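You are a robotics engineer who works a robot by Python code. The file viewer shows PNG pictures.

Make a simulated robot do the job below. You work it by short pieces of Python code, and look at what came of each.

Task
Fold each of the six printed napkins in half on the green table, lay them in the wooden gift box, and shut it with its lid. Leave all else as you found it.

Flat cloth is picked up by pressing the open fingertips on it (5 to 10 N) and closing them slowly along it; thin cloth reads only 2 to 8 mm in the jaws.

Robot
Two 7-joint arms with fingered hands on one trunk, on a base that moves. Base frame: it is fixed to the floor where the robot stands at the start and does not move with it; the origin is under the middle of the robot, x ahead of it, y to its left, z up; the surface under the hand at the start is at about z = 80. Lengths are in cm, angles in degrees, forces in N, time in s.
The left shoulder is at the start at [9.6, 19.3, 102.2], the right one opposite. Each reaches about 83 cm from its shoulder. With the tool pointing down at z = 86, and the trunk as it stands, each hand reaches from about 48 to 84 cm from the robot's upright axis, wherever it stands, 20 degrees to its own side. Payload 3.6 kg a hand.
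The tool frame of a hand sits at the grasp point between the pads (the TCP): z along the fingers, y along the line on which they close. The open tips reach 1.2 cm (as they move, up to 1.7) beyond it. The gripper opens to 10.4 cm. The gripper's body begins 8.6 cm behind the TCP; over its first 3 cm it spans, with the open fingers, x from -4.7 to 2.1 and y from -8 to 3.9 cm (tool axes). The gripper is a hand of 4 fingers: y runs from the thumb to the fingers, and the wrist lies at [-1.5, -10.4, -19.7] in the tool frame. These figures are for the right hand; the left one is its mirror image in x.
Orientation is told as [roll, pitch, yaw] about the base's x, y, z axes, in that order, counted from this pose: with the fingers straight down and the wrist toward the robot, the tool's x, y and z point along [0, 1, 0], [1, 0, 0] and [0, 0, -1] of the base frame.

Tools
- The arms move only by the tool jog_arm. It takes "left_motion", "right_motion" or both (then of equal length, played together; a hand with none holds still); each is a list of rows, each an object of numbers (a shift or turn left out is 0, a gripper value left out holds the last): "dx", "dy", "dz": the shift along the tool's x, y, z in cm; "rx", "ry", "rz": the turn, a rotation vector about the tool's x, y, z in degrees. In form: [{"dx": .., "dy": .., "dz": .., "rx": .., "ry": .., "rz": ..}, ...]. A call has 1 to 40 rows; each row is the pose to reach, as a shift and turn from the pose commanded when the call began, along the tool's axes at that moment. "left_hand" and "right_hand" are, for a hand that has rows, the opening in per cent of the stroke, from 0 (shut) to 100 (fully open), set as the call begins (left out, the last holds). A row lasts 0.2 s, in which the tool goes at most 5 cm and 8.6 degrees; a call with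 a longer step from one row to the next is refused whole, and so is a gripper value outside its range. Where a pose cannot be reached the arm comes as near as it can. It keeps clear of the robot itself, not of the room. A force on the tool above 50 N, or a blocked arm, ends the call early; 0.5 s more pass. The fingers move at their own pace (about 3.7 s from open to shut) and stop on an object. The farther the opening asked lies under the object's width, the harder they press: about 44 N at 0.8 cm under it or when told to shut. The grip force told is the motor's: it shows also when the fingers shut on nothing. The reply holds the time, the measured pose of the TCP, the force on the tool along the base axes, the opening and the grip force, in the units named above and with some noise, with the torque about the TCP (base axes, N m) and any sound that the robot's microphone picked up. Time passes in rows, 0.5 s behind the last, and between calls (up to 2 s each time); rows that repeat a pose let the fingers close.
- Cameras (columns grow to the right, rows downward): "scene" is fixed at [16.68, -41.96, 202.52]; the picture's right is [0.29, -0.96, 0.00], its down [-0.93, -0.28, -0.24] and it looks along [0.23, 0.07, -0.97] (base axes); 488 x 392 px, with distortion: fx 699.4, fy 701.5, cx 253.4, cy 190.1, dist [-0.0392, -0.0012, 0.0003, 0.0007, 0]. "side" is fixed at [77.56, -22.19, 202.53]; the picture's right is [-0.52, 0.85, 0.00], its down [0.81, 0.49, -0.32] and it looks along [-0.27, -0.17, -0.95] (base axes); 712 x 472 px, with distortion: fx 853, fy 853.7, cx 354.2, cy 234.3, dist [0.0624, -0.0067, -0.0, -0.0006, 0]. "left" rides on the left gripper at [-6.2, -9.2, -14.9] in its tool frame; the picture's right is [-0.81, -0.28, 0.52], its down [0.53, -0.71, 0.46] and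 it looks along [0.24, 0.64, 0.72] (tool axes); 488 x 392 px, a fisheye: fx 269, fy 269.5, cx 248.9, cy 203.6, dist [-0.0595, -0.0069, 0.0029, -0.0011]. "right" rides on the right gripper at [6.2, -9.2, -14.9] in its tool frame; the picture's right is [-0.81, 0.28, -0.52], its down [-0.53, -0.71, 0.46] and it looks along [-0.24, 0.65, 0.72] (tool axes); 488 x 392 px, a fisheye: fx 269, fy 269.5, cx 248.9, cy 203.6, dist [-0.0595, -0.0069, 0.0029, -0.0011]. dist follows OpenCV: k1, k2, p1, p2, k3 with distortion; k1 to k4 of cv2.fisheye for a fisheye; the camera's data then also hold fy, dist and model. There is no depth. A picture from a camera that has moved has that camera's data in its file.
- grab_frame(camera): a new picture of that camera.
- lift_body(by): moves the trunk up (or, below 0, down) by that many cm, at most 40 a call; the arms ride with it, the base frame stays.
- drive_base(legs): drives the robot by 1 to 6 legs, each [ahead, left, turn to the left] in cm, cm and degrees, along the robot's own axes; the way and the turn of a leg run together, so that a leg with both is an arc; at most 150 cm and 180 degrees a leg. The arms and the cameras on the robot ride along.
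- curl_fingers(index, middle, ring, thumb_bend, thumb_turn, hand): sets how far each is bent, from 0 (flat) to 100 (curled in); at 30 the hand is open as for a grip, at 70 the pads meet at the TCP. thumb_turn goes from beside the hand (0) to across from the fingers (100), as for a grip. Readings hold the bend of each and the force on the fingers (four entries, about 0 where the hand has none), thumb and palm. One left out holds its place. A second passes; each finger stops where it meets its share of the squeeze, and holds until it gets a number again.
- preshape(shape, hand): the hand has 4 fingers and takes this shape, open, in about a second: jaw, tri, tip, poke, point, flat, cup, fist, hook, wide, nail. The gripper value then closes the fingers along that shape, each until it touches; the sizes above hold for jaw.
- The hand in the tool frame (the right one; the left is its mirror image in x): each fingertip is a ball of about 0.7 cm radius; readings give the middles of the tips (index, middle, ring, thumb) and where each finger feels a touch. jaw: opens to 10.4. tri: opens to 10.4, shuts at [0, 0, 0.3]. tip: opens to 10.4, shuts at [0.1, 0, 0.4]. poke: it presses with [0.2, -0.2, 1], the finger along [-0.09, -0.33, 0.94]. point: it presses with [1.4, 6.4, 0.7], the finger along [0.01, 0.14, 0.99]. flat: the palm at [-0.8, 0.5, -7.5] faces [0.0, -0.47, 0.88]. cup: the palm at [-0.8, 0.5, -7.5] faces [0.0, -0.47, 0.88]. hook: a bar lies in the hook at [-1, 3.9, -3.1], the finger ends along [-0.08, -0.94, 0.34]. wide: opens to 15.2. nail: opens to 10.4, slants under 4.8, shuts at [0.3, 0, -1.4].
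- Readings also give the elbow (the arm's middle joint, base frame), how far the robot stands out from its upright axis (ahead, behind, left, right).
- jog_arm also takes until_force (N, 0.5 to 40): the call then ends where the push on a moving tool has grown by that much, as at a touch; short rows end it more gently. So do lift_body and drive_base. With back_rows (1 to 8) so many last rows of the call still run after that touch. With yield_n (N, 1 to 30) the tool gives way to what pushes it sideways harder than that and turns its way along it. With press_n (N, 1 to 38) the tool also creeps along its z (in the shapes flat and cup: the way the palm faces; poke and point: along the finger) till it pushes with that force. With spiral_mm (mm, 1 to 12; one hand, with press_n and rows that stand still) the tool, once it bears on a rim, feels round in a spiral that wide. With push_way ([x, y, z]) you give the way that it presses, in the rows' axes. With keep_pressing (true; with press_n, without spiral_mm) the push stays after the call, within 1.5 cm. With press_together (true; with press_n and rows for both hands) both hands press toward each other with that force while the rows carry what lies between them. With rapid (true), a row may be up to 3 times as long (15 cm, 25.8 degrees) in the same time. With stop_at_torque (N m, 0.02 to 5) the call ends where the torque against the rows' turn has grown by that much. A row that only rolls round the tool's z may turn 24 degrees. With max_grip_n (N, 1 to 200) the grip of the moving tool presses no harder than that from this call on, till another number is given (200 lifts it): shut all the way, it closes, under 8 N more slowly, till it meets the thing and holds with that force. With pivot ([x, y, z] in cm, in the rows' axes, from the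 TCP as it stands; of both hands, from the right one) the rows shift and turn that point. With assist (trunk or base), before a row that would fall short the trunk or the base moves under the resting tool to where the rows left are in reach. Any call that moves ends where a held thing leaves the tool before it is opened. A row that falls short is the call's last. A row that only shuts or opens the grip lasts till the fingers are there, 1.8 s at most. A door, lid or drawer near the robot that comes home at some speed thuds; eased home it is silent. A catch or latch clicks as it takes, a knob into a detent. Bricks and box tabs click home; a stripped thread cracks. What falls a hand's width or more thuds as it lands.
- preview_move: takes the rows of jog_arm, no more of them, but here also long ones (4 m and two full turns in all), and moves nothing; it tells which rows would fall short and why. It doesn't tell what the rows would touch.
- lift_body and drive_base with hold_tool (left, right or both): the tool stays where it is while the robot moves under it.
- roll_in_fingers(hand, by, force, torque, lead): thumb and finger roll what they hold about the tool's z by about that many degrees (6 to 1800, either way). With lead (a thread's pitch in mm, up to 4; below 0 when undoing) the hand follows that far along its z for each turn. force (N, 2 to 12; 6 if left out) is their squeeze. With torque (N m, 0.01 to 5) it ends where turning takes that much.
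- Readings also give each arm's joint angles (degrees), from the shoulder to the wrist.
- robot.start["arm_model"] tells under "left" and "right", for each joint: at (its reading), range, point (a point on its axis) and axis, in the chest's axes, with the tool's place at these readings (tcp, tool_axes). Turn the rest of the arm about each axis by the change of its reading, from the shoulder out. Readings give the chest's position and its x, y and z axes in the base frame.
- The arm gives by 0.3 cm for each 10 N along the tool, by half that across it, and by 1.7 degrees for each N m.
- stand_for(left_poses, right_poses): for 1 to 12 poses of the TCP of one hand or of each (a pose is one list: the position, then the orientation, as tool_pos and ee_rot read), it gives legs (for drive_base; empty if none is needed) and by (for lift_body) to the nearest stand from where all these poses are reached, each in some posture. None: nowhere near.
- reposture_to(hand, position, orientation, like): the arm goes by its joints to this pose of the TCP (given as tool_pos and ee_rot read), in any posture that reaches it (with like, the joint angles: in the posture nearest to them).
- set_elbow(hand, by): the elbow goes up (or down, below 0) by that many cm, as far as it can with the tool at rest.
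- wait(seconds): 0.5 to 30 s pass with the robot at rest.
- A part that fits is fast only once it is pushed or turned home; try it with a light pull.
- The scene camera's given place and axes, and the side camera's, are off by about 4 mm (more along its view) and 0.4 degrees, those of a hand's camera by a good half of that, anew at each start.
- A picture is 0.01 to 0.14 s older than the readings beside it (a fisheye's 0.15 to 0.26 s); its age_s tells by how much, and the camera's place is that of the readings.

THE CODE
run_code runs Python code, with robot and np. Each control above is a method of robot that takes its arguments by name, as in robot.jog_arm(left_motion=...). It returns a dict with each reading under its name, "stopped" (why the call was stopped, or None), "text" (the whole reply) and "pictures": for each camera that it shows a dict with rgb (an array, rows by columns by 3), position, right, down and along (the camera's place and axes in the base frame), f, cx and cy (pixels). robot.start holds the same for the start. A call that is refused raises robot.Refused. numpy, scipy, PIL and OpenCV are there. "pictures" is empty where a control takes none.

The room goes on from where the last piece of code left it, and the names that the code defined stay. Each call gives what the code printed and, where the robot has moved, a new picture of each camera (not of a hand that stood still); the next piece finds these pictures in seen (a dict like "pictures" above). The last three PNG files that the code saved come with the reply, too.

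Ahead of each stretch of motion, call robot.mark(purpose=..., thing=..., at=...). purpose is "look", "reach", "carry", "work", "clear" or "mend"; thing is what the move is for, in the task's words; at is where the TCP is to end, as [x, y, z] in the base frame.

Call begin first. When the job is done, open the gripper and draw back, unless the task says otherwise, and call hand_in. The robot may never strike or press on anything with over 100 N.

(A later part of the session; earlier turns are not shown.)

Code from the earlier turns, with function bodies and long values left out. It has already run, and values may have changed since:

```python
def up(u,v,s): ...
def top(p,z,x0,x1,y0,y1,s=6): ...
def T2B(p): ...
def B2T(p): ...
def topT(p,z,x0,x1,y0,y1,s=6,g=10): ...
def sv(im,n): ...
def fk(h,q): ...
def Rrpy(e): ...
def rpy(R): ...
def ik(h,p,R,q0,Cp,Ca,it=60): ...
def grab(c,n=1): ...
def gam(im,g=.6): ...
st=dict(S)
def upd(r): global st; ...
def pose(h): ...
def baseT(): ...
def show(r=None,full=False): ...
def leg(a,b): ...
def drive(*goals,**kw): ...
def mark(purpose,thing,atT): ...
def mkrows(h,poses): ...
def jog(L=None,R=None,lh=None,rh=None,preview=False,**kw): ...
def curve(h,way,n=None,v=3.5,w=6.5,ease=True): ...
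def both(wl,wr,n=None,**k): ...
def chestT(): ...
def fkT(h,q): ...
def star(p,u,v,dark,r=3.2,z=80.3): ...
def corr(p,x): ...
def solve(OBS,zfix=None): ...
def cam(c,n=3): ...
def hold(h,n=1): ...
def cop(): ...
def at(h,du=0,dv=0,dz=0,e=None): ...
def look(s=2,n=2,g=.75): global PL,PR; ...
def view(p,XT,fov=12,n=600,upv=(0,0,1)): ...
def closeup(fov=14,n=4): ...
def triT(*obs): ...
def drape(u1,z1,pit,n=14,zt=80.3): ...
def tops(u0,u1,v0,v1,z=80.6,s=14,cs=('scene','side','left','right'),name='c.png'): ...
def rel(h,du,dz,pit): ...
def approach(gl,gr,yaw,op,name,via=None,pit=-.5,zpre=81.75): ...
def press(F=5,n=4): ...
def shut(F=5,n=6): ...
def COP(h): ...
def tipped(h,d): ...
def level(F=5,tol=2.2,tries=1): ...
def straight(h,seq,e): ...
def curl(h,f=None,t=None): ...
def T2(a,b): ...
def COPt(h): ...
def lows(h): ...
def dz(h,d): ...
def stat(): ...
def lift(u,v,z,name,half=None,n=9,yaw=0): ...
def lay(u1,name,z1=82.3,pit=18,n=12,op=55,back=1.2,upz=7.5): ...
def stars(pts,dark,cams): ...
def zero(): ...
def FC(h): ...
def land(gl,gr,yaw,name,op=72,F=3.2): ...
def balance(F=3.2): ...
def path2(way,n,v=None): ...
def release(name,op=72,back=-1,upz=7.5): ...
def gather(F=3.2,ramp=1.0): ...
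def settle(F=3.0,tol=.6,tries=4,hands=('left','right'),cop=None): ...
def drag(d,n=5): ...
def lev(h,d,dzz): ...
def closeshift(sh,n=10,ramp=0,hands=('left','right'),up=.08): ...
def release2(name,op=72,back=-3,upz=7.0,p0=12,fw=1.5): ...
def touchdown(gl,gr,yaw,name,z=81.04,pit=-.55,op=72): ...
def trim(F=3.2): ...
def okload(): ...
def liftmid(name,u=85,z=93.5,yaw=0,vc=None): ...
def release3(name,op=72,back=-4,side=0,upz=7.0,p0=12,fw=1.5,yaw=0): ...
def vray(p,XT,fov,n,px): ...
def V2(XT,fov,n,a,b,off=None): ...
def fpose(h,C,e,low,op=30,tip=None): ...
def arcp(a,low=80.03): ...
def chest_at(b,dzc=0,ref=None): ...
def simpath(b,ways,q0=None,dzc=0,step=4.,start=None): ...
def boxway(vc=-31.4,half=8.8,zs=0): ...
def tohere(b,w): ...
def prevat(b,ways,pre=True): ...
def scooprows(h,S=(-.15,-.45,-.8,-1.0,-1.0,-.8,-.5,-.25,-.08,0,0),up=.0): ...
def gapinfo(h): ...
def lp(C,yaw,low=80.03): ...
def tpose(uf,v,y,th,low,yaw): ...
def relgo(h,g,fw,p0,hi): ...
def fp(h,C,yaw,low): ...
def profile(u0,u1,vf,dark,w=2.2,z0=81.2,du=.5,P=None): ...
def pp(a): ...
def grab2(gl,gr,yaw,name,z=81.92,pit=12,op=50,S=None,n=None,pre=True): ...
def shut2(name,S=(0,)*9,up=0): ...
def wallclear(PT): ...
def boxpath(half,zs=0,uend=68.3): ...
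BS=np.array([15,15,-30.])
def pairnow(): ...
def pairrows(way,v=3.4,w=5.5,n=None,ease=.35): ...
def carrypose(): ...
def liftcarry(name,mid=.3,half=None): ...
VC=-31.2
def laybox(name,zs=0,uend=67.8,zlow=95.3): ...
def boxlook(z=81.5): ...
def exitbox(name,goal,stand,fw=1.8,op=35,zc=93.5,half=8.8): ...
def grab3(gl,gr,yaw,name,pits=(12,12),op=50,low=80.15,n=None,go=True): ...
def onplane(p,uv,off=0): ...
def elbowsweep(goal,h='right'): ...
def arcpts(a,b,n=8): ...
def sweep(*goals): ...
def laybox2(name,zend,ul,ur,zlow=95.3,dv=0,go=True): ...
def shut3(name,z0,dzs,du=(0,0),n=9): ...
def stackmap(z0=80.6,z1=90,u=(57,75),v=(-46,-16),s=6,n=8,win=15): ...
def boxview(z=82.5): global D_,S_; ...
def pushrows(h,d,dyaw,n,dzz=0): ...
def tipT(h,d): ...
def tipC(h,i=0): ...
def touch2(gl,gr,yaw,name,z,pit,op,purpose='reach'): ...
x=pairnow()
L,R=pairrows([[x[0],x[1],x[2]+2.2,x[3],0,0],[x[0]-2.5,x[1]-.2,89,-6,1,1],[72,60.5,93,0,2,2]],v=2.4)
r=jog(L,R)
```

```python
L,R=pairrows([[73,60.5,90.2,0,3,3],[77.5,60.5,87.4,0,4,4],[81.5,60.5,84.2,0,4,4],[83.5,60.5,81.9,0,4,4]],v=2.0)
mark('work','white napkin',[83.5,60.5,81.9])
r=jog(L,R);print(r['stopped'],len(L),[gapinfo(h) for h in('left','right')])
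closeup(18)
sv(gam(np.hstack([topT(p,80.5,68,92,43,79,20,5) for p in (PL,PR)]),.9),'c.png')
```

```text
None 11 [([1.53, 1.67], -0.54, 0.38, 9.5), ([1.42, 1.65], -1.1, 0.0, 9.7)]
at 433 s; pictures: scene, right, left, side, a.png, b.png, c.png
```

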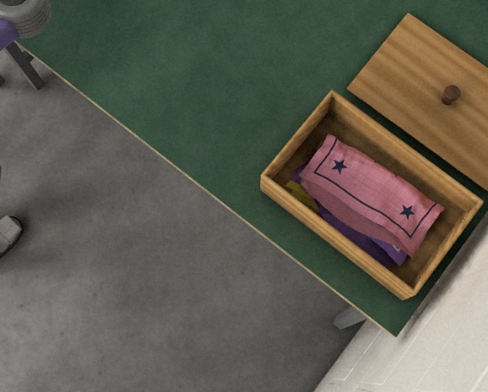

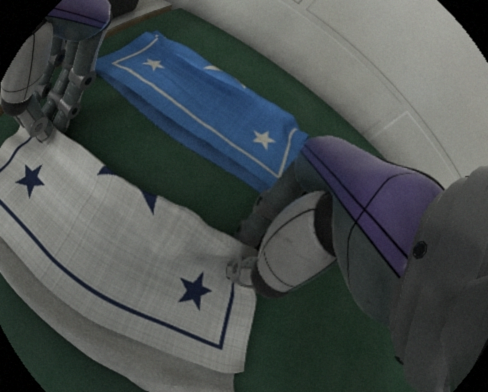

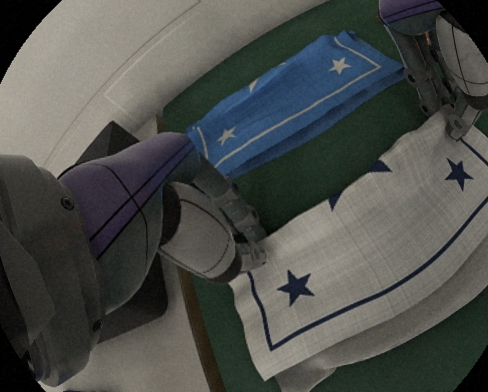

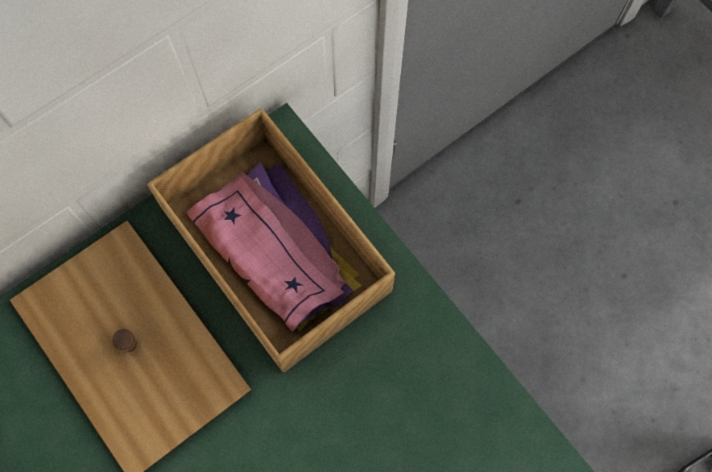

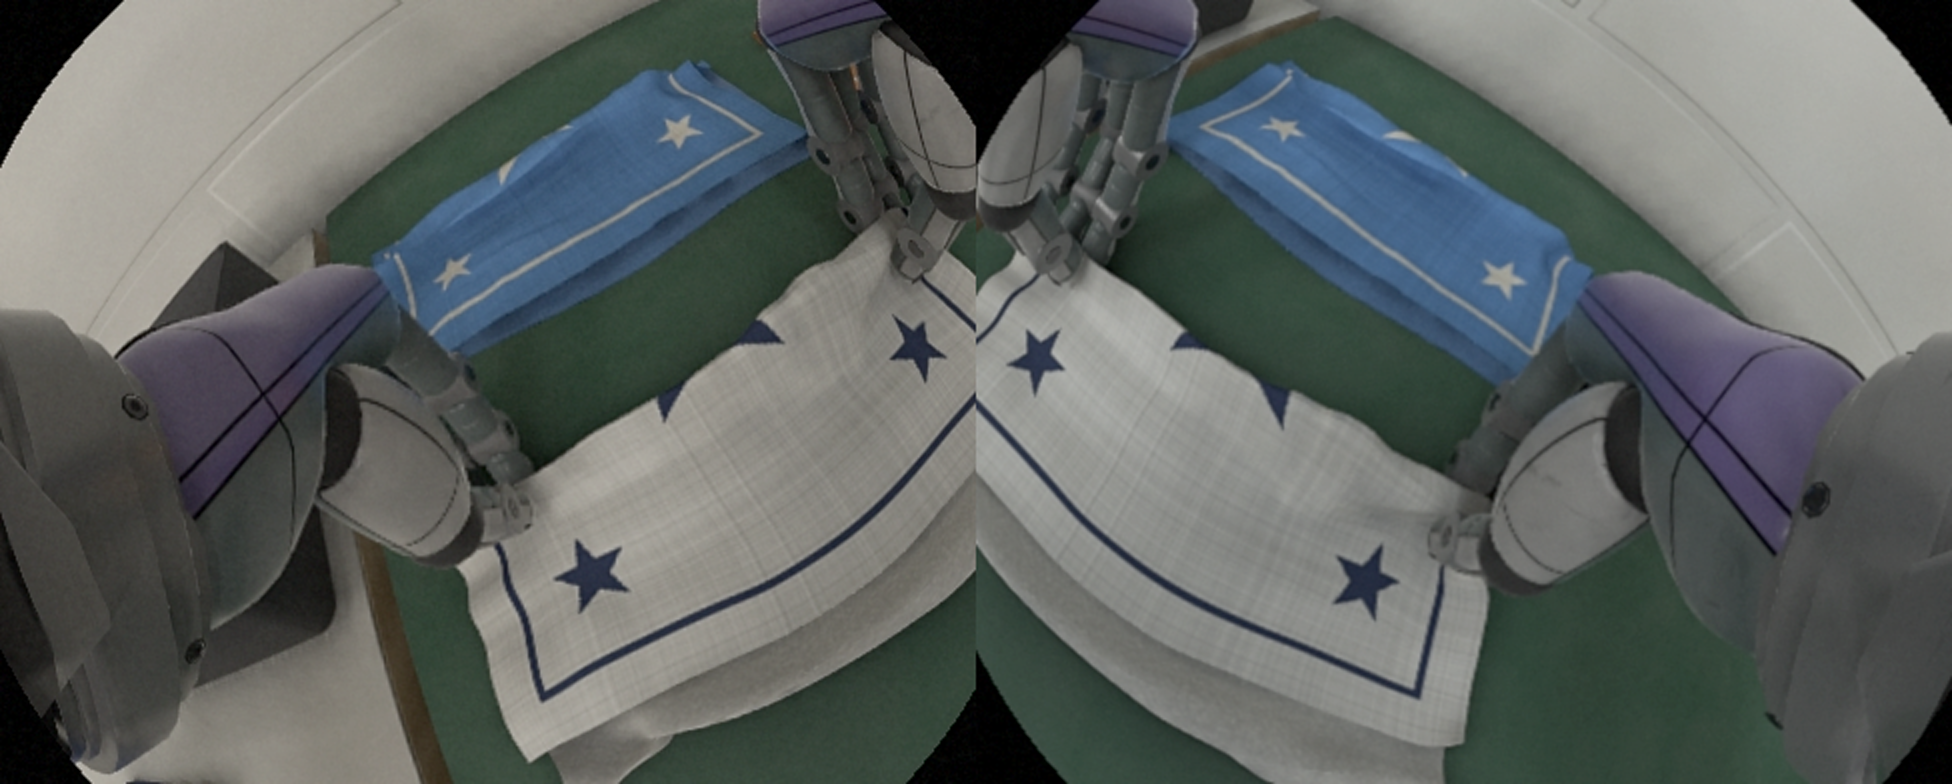

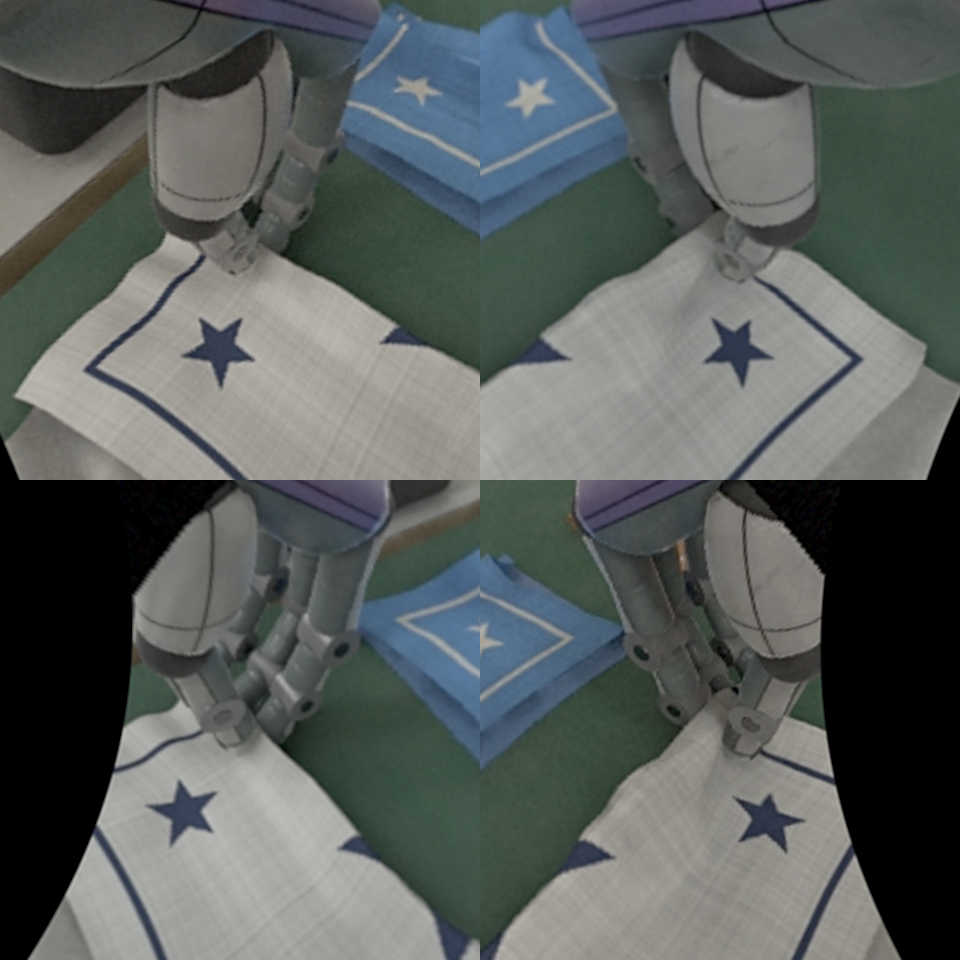

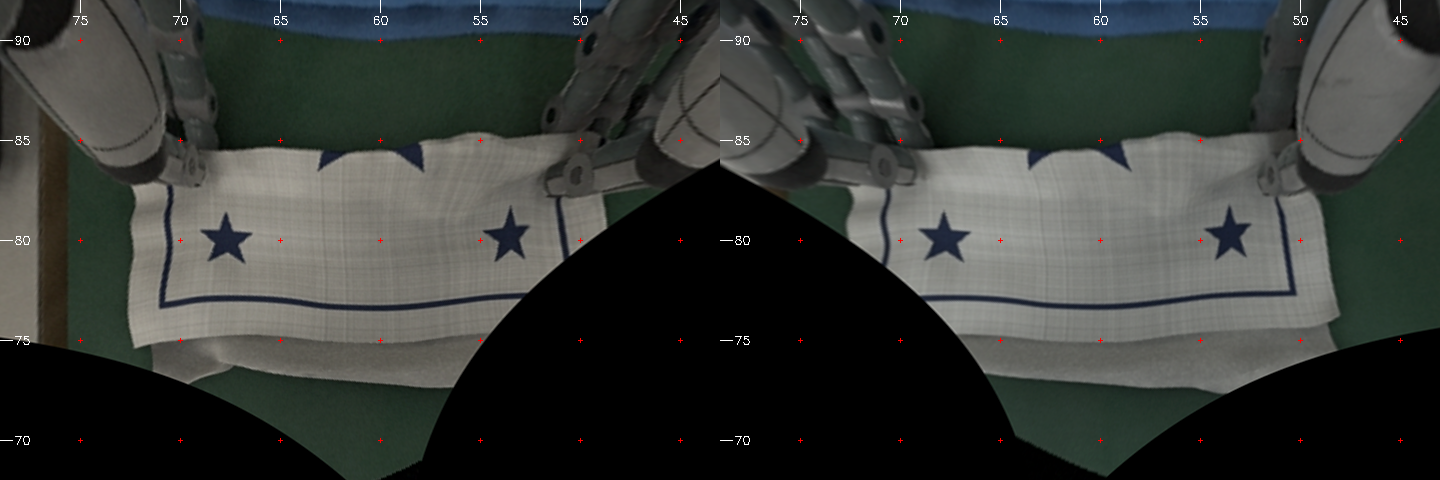

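```python
M=[]
for h in('left','right'):
    p,R=pose(h);q=p.copy()
    M.append([(np.array([p[0]+a,p[1],z]),Rrpy([0,k,0])) for a,z,k in((0,81.5,1.5),(-.1,81.4,0),(-.2,81.38,0),(-.35,81.38,0),(-.5,81.38,0),(-.65,81.38,0),(-.8,81.38,0),(-.9,81.4,0),(-.9,82.2,0),(-.8,84,0),(-.7,85.6,0),(-.7,86,0))])
zero()
mark('clear','white napkin',[82.8,60.5,86])
r=jog(*M,lh=45,rh=45,max_grip_n=10);print(r['stopped'])
look(n=8)
sv(gam(np.hstack([topT(p,80.5,68,92,43,79,20,5) for p in (PL,PR)]),.9),'c.png')
a=profile(77,87,lambda u:70.8,True,w=1.8);pp(a);print()
b=profile(77,87,lambda u:50.6,True,w=1.8);pp(b)
```

```text
None
(77.5 70.2 81.5) (78.1 70.2 81.2) (78.6 70.2 81.1) (79.2 70.3 80.9) (79.6 70.4 81.1) (80.0 70.4 81.4) (80.6 70.5 81.1) (81.0 70.1 81.4) (81.6 70.2 81.2) (84.6 73.4 76.5) (85.4 74.3 75.8)

(78.2 50.2 80.1) (78.7 50.3 80.3) (79.2 50.4 80.4) (79.7 50.4 80.4) (80.3 50.3 80.3) (80.7 50.5 80.4) (83.2 48.5 76.9) (84.0 48.2 76.5) (82.7 50.7 80.6) (83.2 50.7 80.6) (83.7 50.7 80.7) (84.1 50.7 80.9) (84.7 50.5 80.7) (85.6 50.3 80.1)
at 436 s; pictures: scene, right, left, side, a.png, c.png
```

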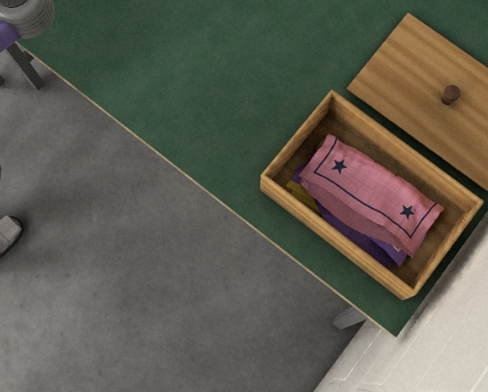

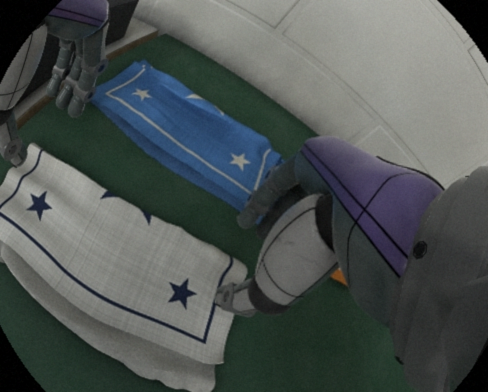

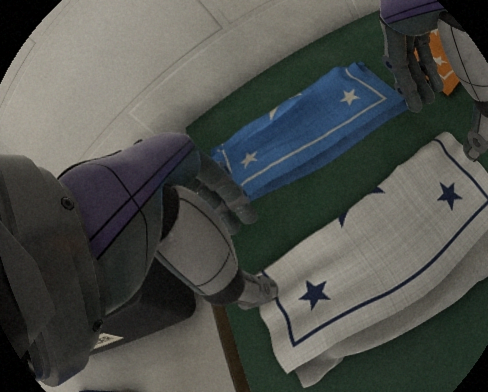

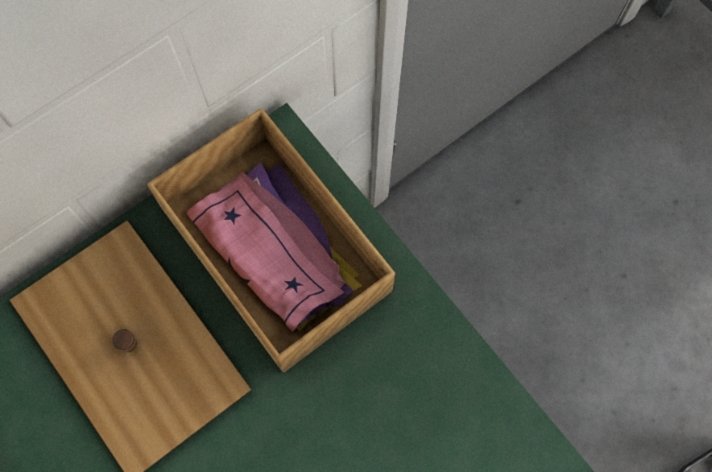

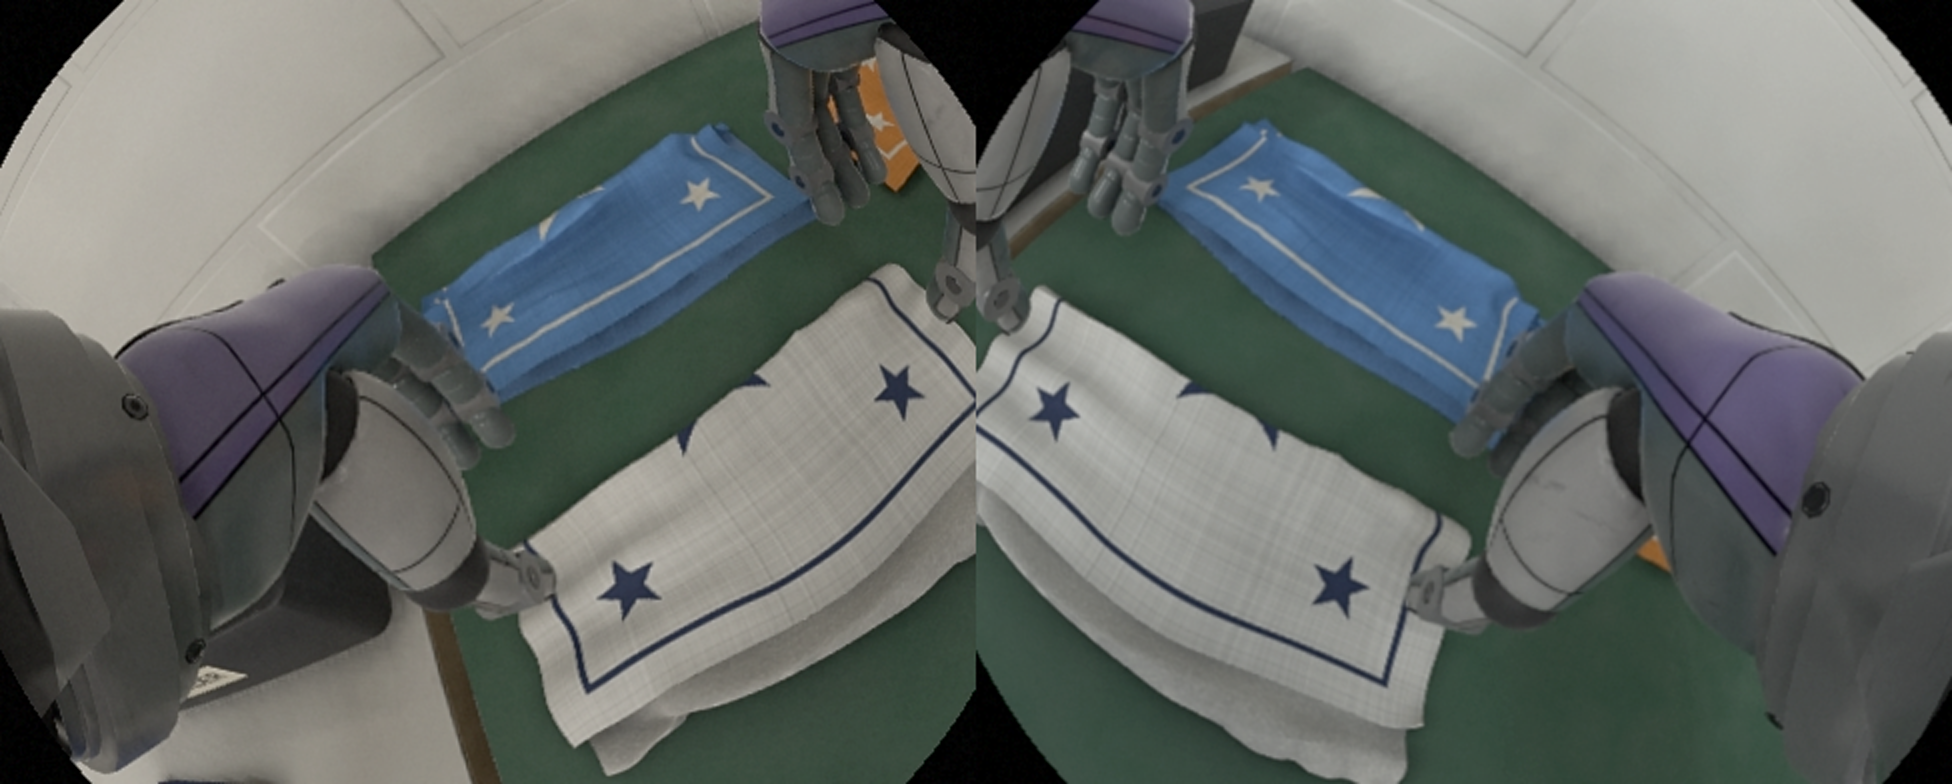

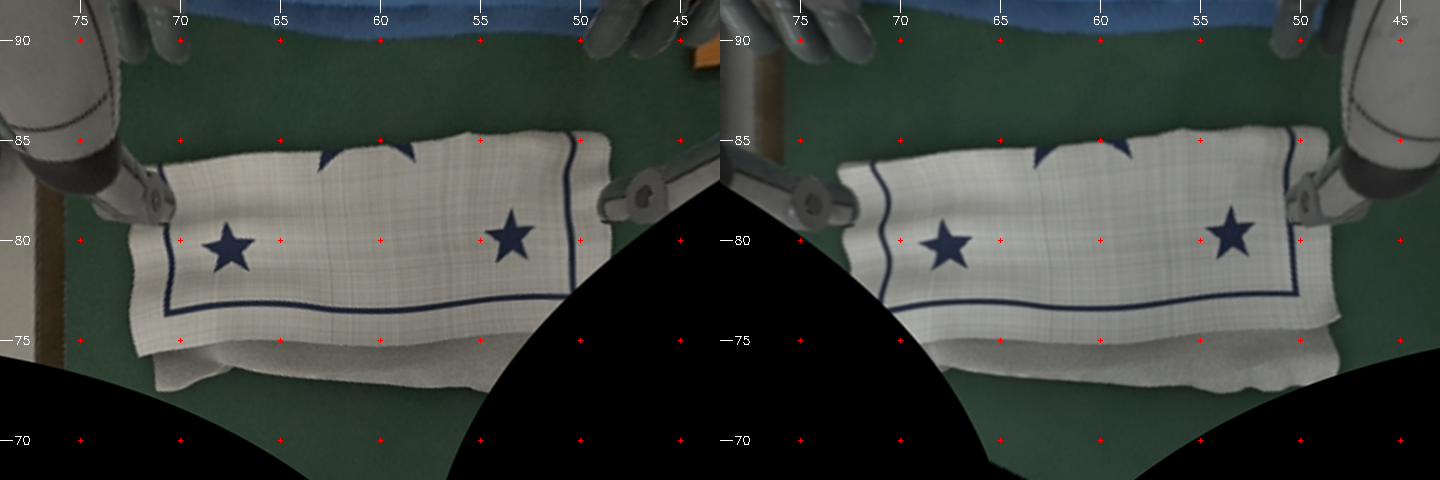

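```python
r=touch2([82.55,69.0],[84.15,51.7],5.2,'white napkin',81.08,2.3,34)
for h in('left','right'): print(h,np.array(st[h+'_fingertips']).round(2).tolist(),st[h+'_finger forces'])
closeup(14)
```

```text
None [(array([82.58, 69.01, 81.3 ]), array([0.2, 2.3, 5.1]), (3.6, 1.7), array([80.13, 80.08, 80.49, 80.42])), (array([84.18, 51.74, 81.26]), array([-0.1,  2.1,  5.3]), (3.8, 1.4), array([80.  , 80.18, 80.48, 80.39]))]
left [[-0.58, 2.37, 0.37], [1.04, 2.56, 0.42], [2.84, 2.48, 0.02], [-0.02, -2.53, 0.28]] [3.2, 0.1, 0.0, 0.0, 0.1, 0.0]
right [[0.59, 2.4, 0.47], [-1.12, 2.36, 0.3], [-2.75, 2.43, 0.0], [0.0, -2.48, 0.26]] [3.4, 0.2, 0.1, 0.0, 0.1, 0.1]
at 437 s; pictures: scene, right, left, side, a.png, b.png
```

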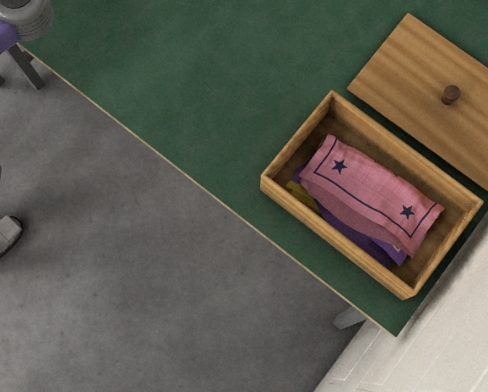

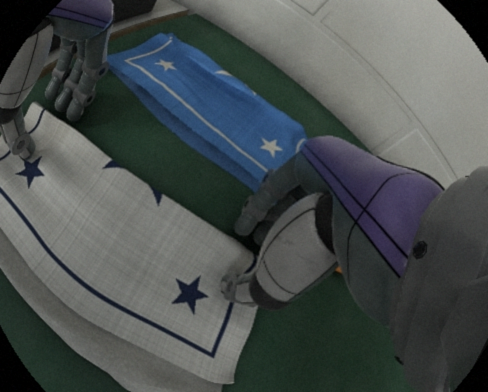

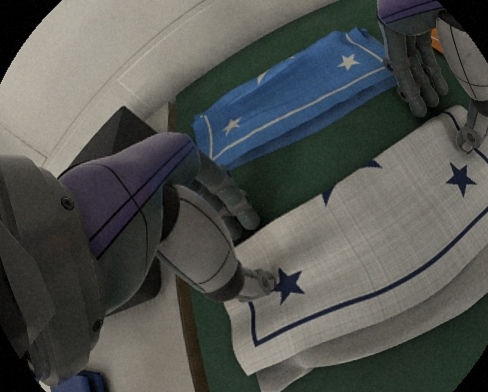

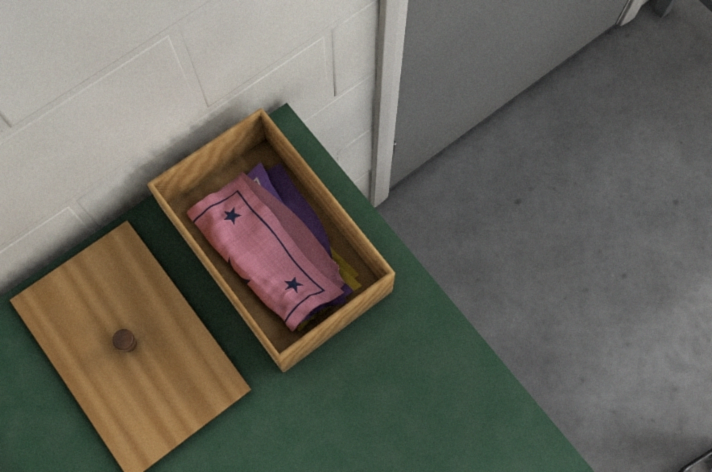

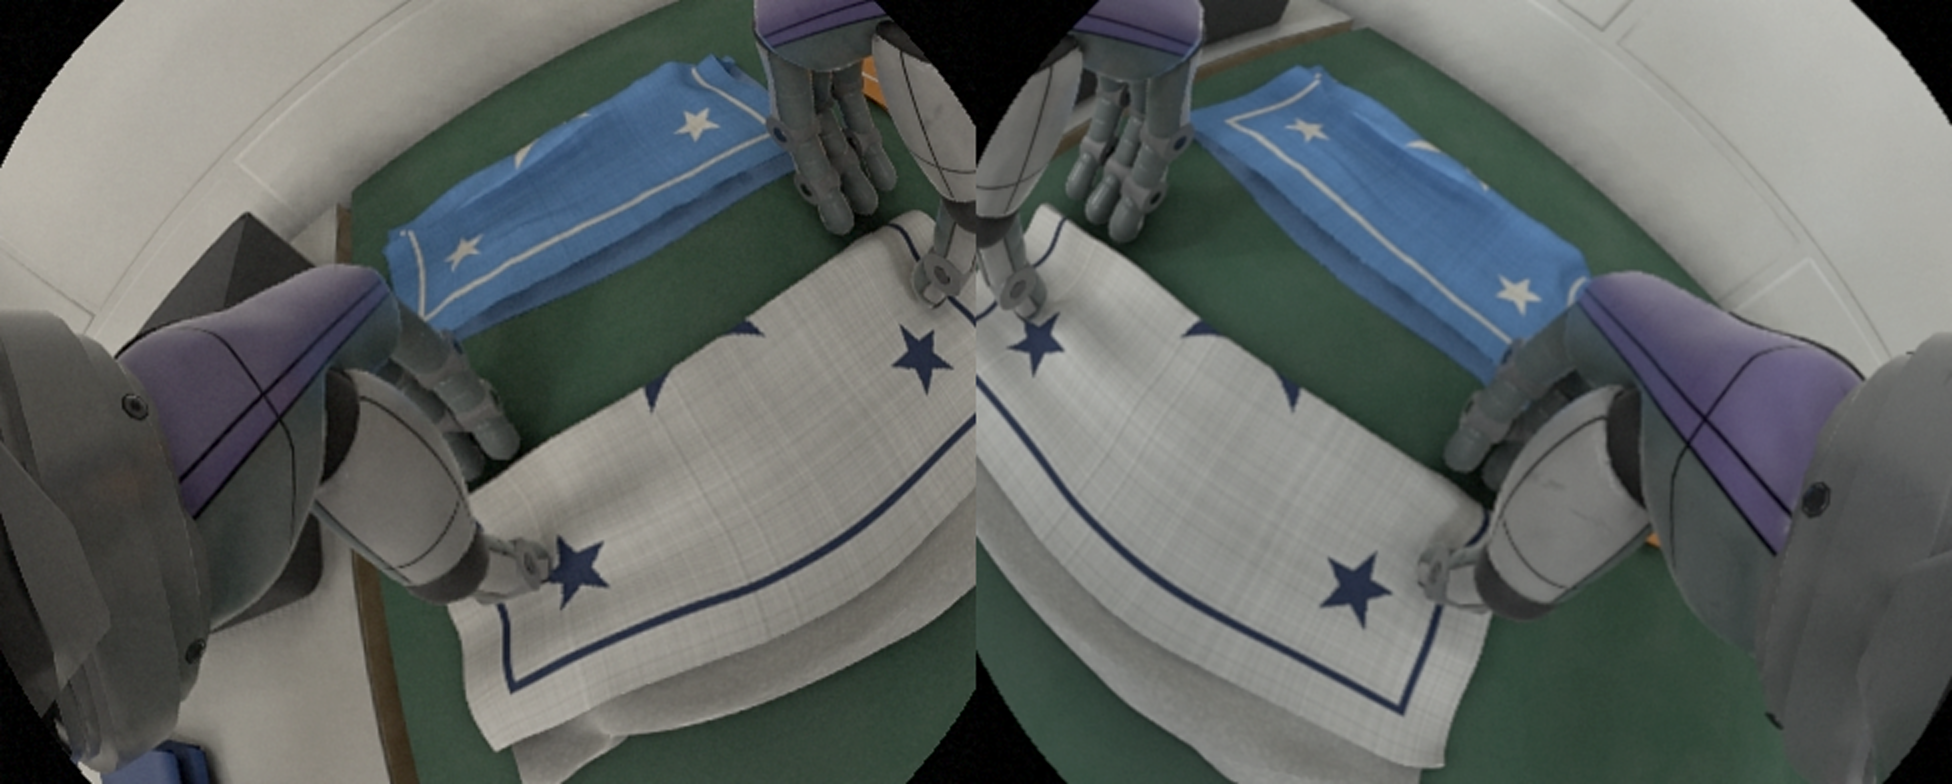

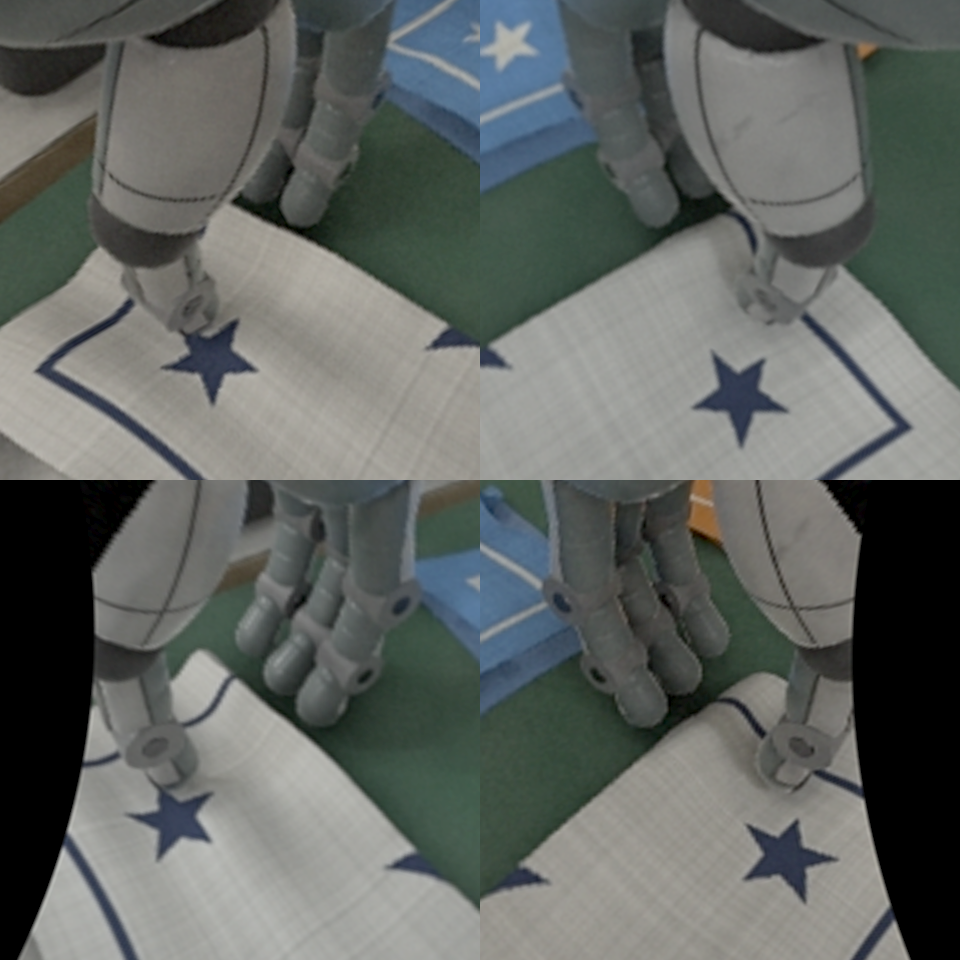

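```python
import inspect
stat()
```

```text
   left [82.58 69.01 81.3 ] [0.2 2.3 5.1] F [0.1 0.6 3.3] cop 2.9 lows [80.13 80.08 80.49 80.42] ff [3.2, 0.1, 0.0, 0.0, 0.1, 0.0]
   right [84.18 51.74 81.26] [-0.1  2.1  5.3] F [0.2 0.4 3.6] cop 2.1 lows [80.   80.18 80.48 80.39] ff [3.4, 0.2, 0.1, 0.0, 0.1, 0.1]
at 437 s; pictures: none, as the robot has not moved
```

```python
mark('work','white napkin',[83.4,60.4,81.2])
r=jog([lev('left',-1,0)],[lev('right',-1,0)]);stat()
```

```text
   left [82.61 68.99 81.23] [0.1 1.  5.1] F [-0.2  1.1  2.5] cop 0.5 lows [80.12 80.07 80.47 80.29] ff [1.5, 0.4, 0.0, 0.1, 0.0, 0.0]
   right [84.12 51.76 81.21] [-0.1  1.   5.4] F [ 0.2 -0.3  3. ] cop 1.6 lows [80.   80.17 80.47 80.23] ff [2.6, 0.0, 0.0, 0.0, 0.0, 0.0]
at 438 s; pictures: scene, side
```

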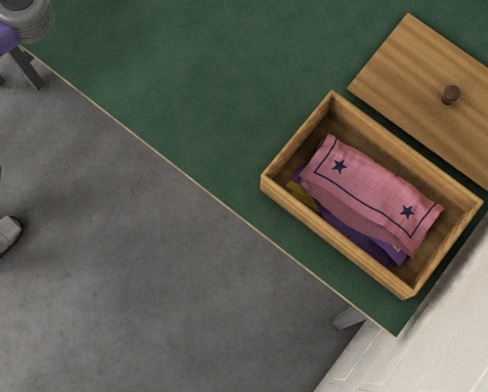

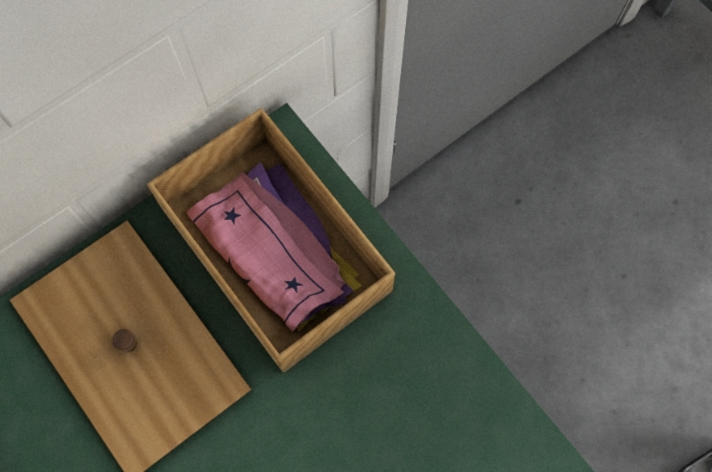

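```python
r=jog([dz('left',.05)]*6,[dz('right',.05)]*6,lh=15,rh=15,press_n=4,max_grip_n=22);print(r['stopped']);stat();print(gapinfo('left'),gapinfo('right'))
r=jog([dz('left',.1)]*5,[dz('right',.1)]*5,lh=0,rh=0,max_grip_n=10);print(r['stopped']);stat();print(gapinfo('left'),gapinfo('right'))
look()
```

```text
None
   left [82.61 68.98 81.19] [0.1 1.  5.1] F [0.5 0.5 3.7] cop 1.8 lows [80.2  80.08 80.43 80.35] ff [2.4, 0.4, 0.0, 0.0, 0.0, 0.1]
   right [84.11 51.76 81.17] [-0.1  1.1  5.4] F [0.3 1.4 3.9] cop -1.4 lows [80.15 80.01 80.5  80.26] ff [0.1, 0.5, 0.0, 0.0, 0.1, 0.0]
([2.01, 2.32], -1.04, 0.75, 0.4) ([2.11, 2.31], -0.99, 0.87, 0.9)
None
   left [82.58 69.01 81.18] [0.1 1.1 5.1] F [0.4 0.7 2.4] cop 2.0 lows [80.2  80.17 80.4  80.36] ff [1.7, 0.0, 0.0, 0.0, 0.0, 0.0]
   right [84.09 51.76 81.13] [-0.1  1.2  5.3] F [0.3 1.  2. ] cop -1.2 lows [80.07 80.16 80.5  80.23] ff [1.3, 0.1, 0.0, 0.1, 0.0, 0.0]
([1.48, 1.77], -0.59, 0.49, 10.0) ([1.52, 1.81], -0.69, 0.58, 10.0)
at 442 s; pictures: scene, right, left, side, a.png
```

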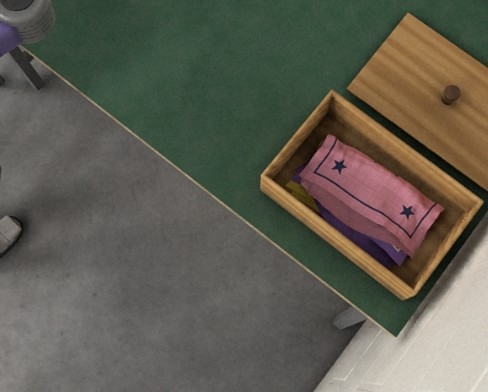

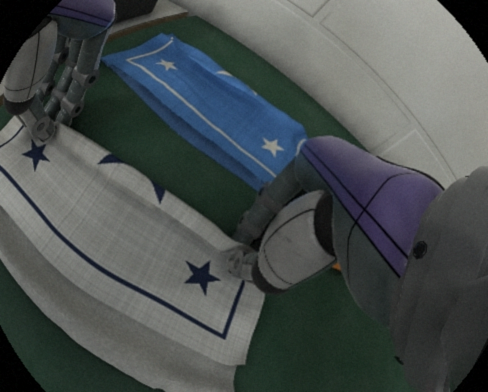

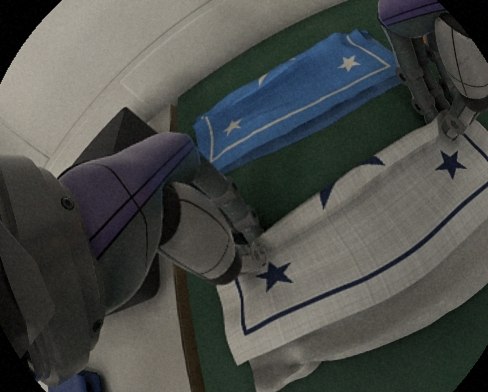

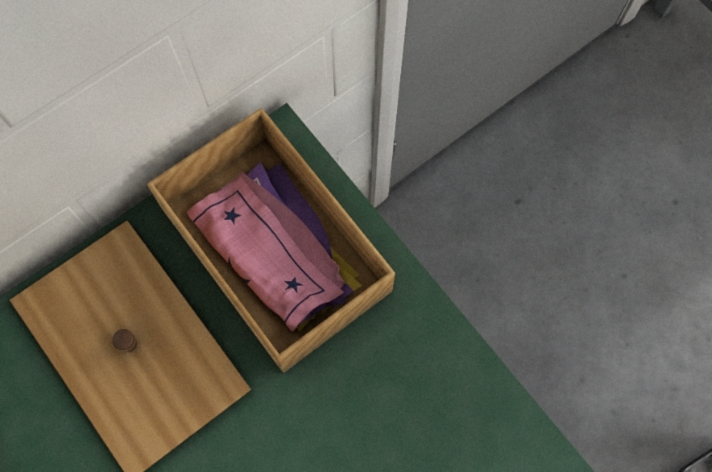

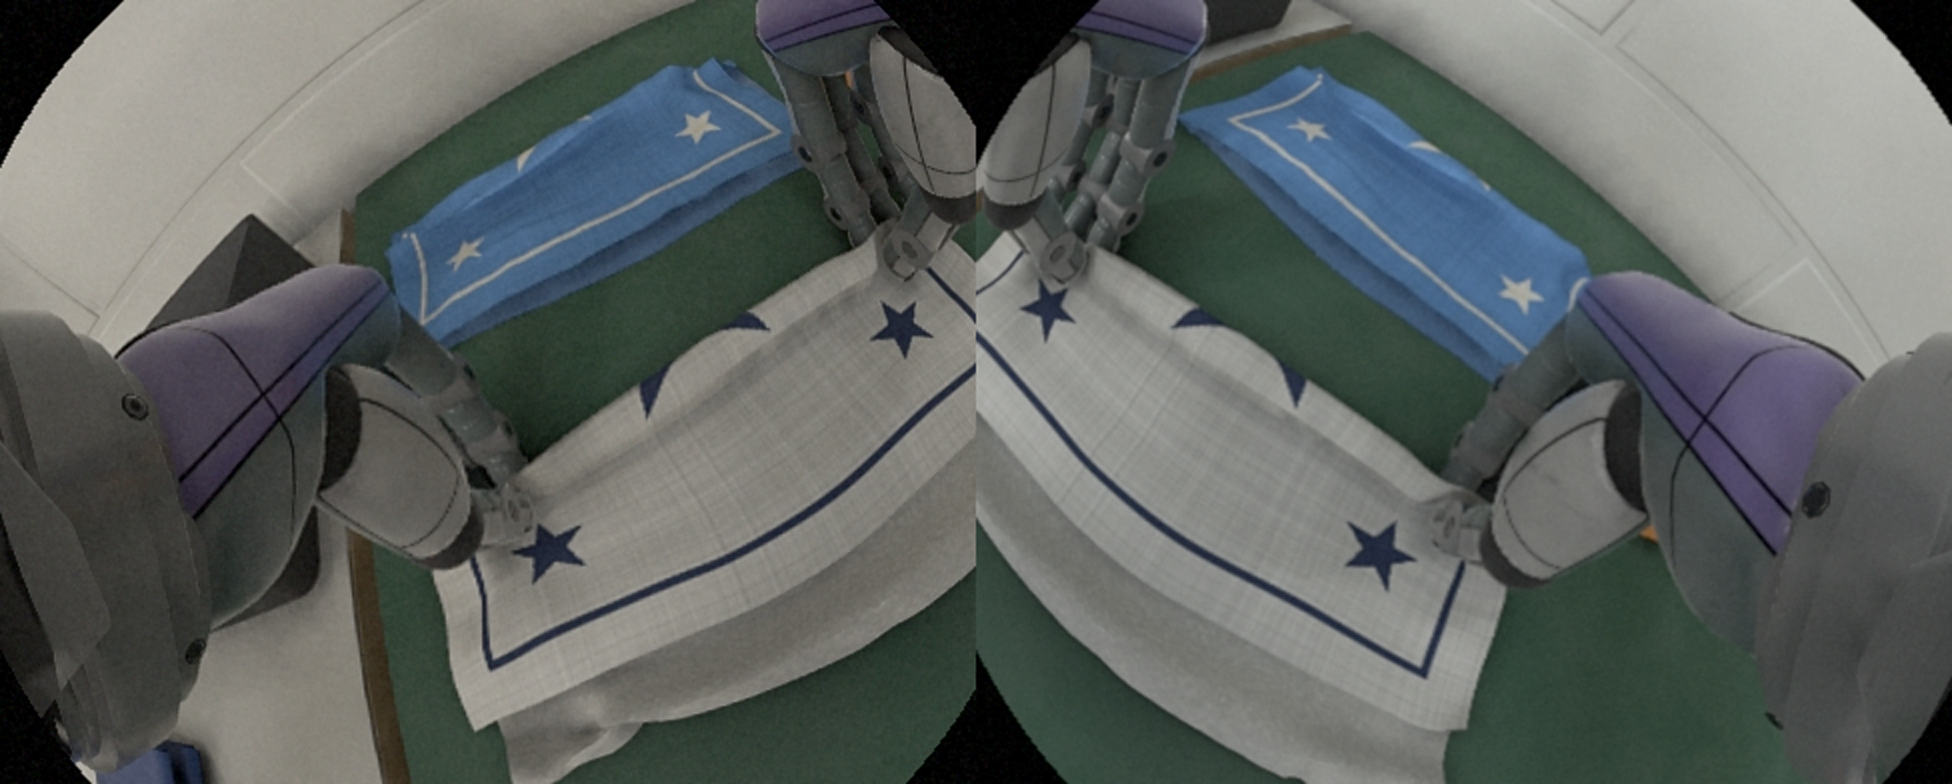

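```python
print(carrypose(), pairnow())
r=liftcarry('white napkin',mid=.22);stat();look()
print(sweep(BS))
```

```text
[np.float64(65.61872026694593), np.float64(37.334630622197906), 102, np.float64(29.9), -25, -6] [83.33023537 60.38353417 81.155       5.00459193  1.1         1.2
  8.65512854]
None 17 ([1.45, 1.51], -0.52, 0.46, 10.1) ([1.64, 1.91], -0.76, 0.55, 10.0)
   left [ 61.37  44.77 101.89] [  0.1 -24.7  29.9] F [-0.1  0.3 -0.3] cop 1.8 lows [101.3  101.1  101.23 100.89] ff [0.0, 0.1, 0.1, 0.0, 0.0, 0.0]
   right [ 69.95  29.7  101.85] [ 0.1 -5.9 29.7] F [ 0.1 -0.5  0.4] cop -1.8 lows [100.93 100.96 101.26 100.91] ff [0.0, 0.0, 0.1, 0.1, 0.0, 0.0]
6.1
at 446 s; pictures: scene, right, left, side, a.png
```

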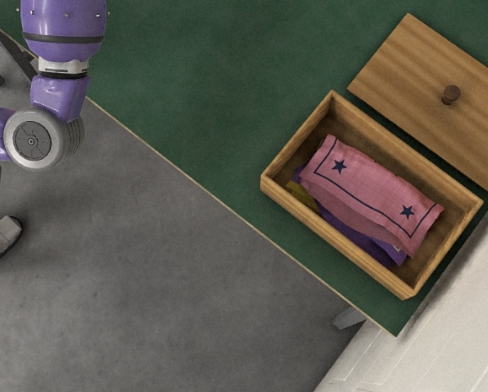

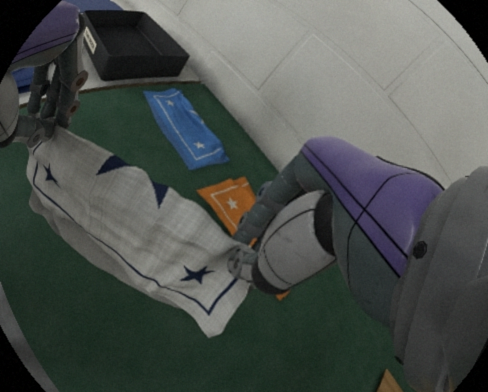

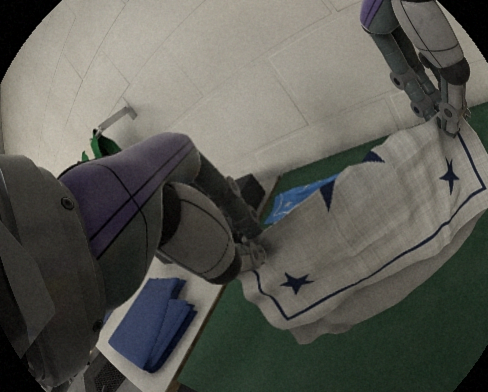

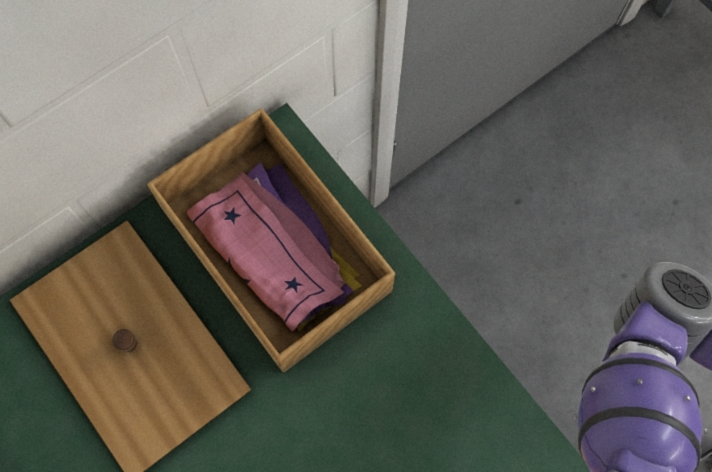

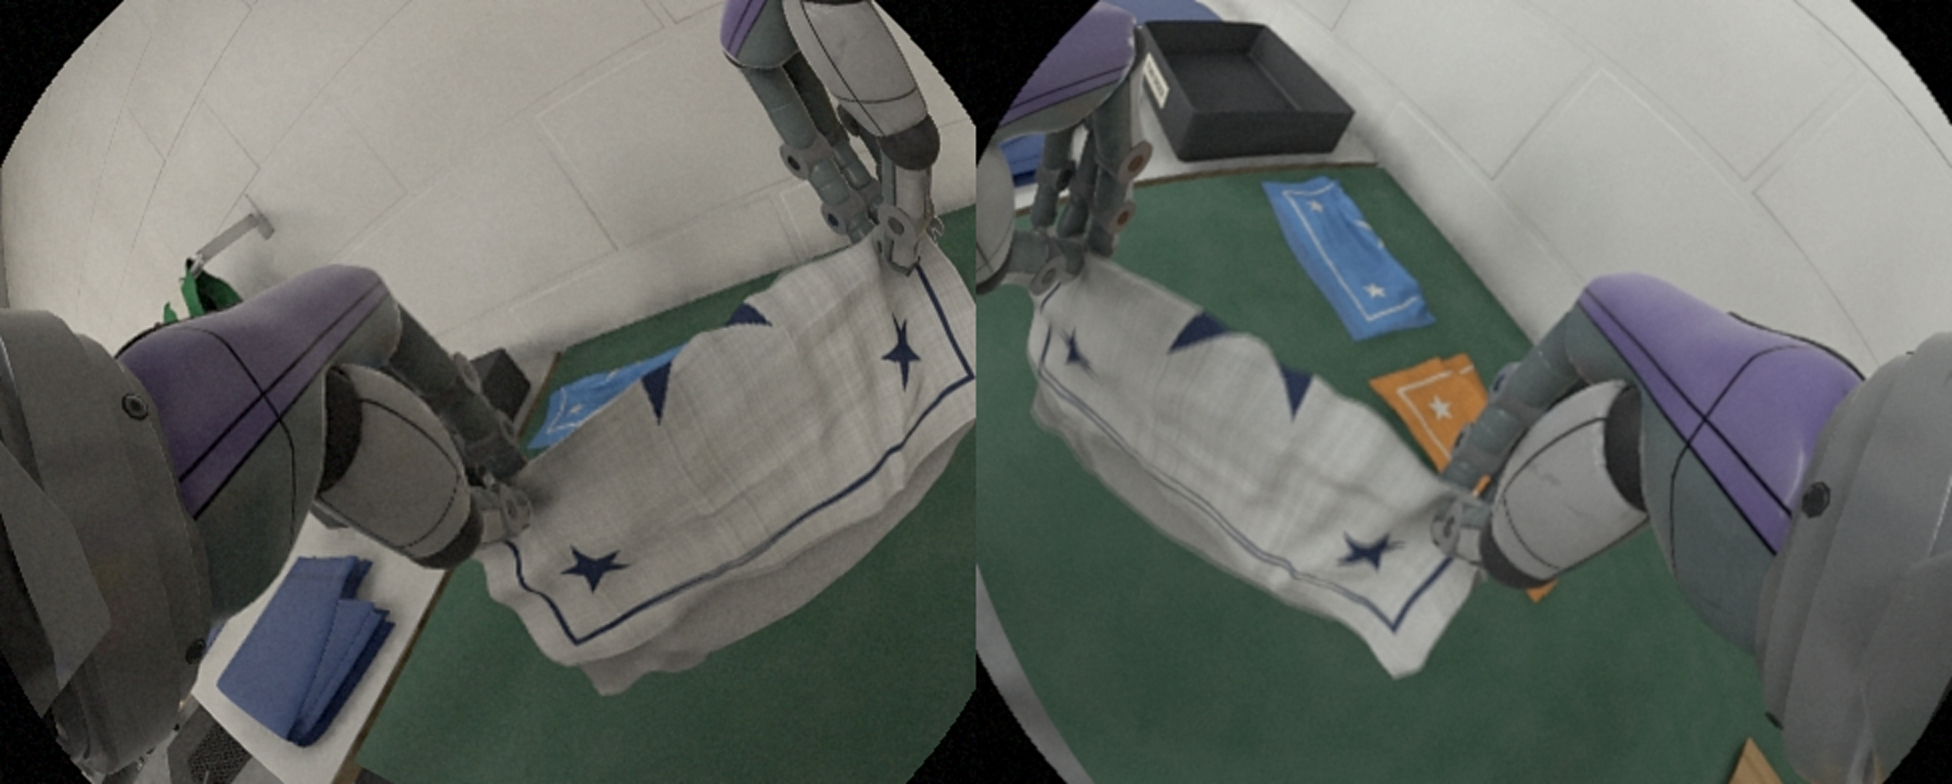

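```python
print(baseT(),BS)
mark('carry','white napkin',[67,VC,85.3])
r=drive(BS);print(baseT(),gapinfo('left'),gapinfo('right'));stat();look();print(pairnow())
```

```text
[11.8094751 56.6872825  0.       ] [ 15.  15. -30.]
[ 14.59438797  14.942645   -30.2       ] ([1.45, 1.51], -0.52, 0.46, 9.9) ([1.64, 1.91], -0.76, 0.55, 10.0)
   left [ 51.57 -20.6  101.87] [  0.2 -24.9  -0.4] F [-0.1 -0.  -0.7] cop 4.7 lows [101.28 101.08 101.22 100.87] ff [0.0, 0.0, 0.0, 0.0, 0.0, 0.0]
   right [ 51.37 -37.93 101.84] [ 0.2 -5.9 -0.7] F [-0.1 -0.   0. ] cop -0.3 lows [100.92 100.95 101.24 100.9 ] ff [0.0, 0.0, 0.1, 0.0, 0.0, 0.0]
[ 51.46599003 -29.26500803 101.855       -0.66637951 -24.9
  -5.9          8.66736696]
at 450 s; pictures: scene, right, left, side, a.png
```

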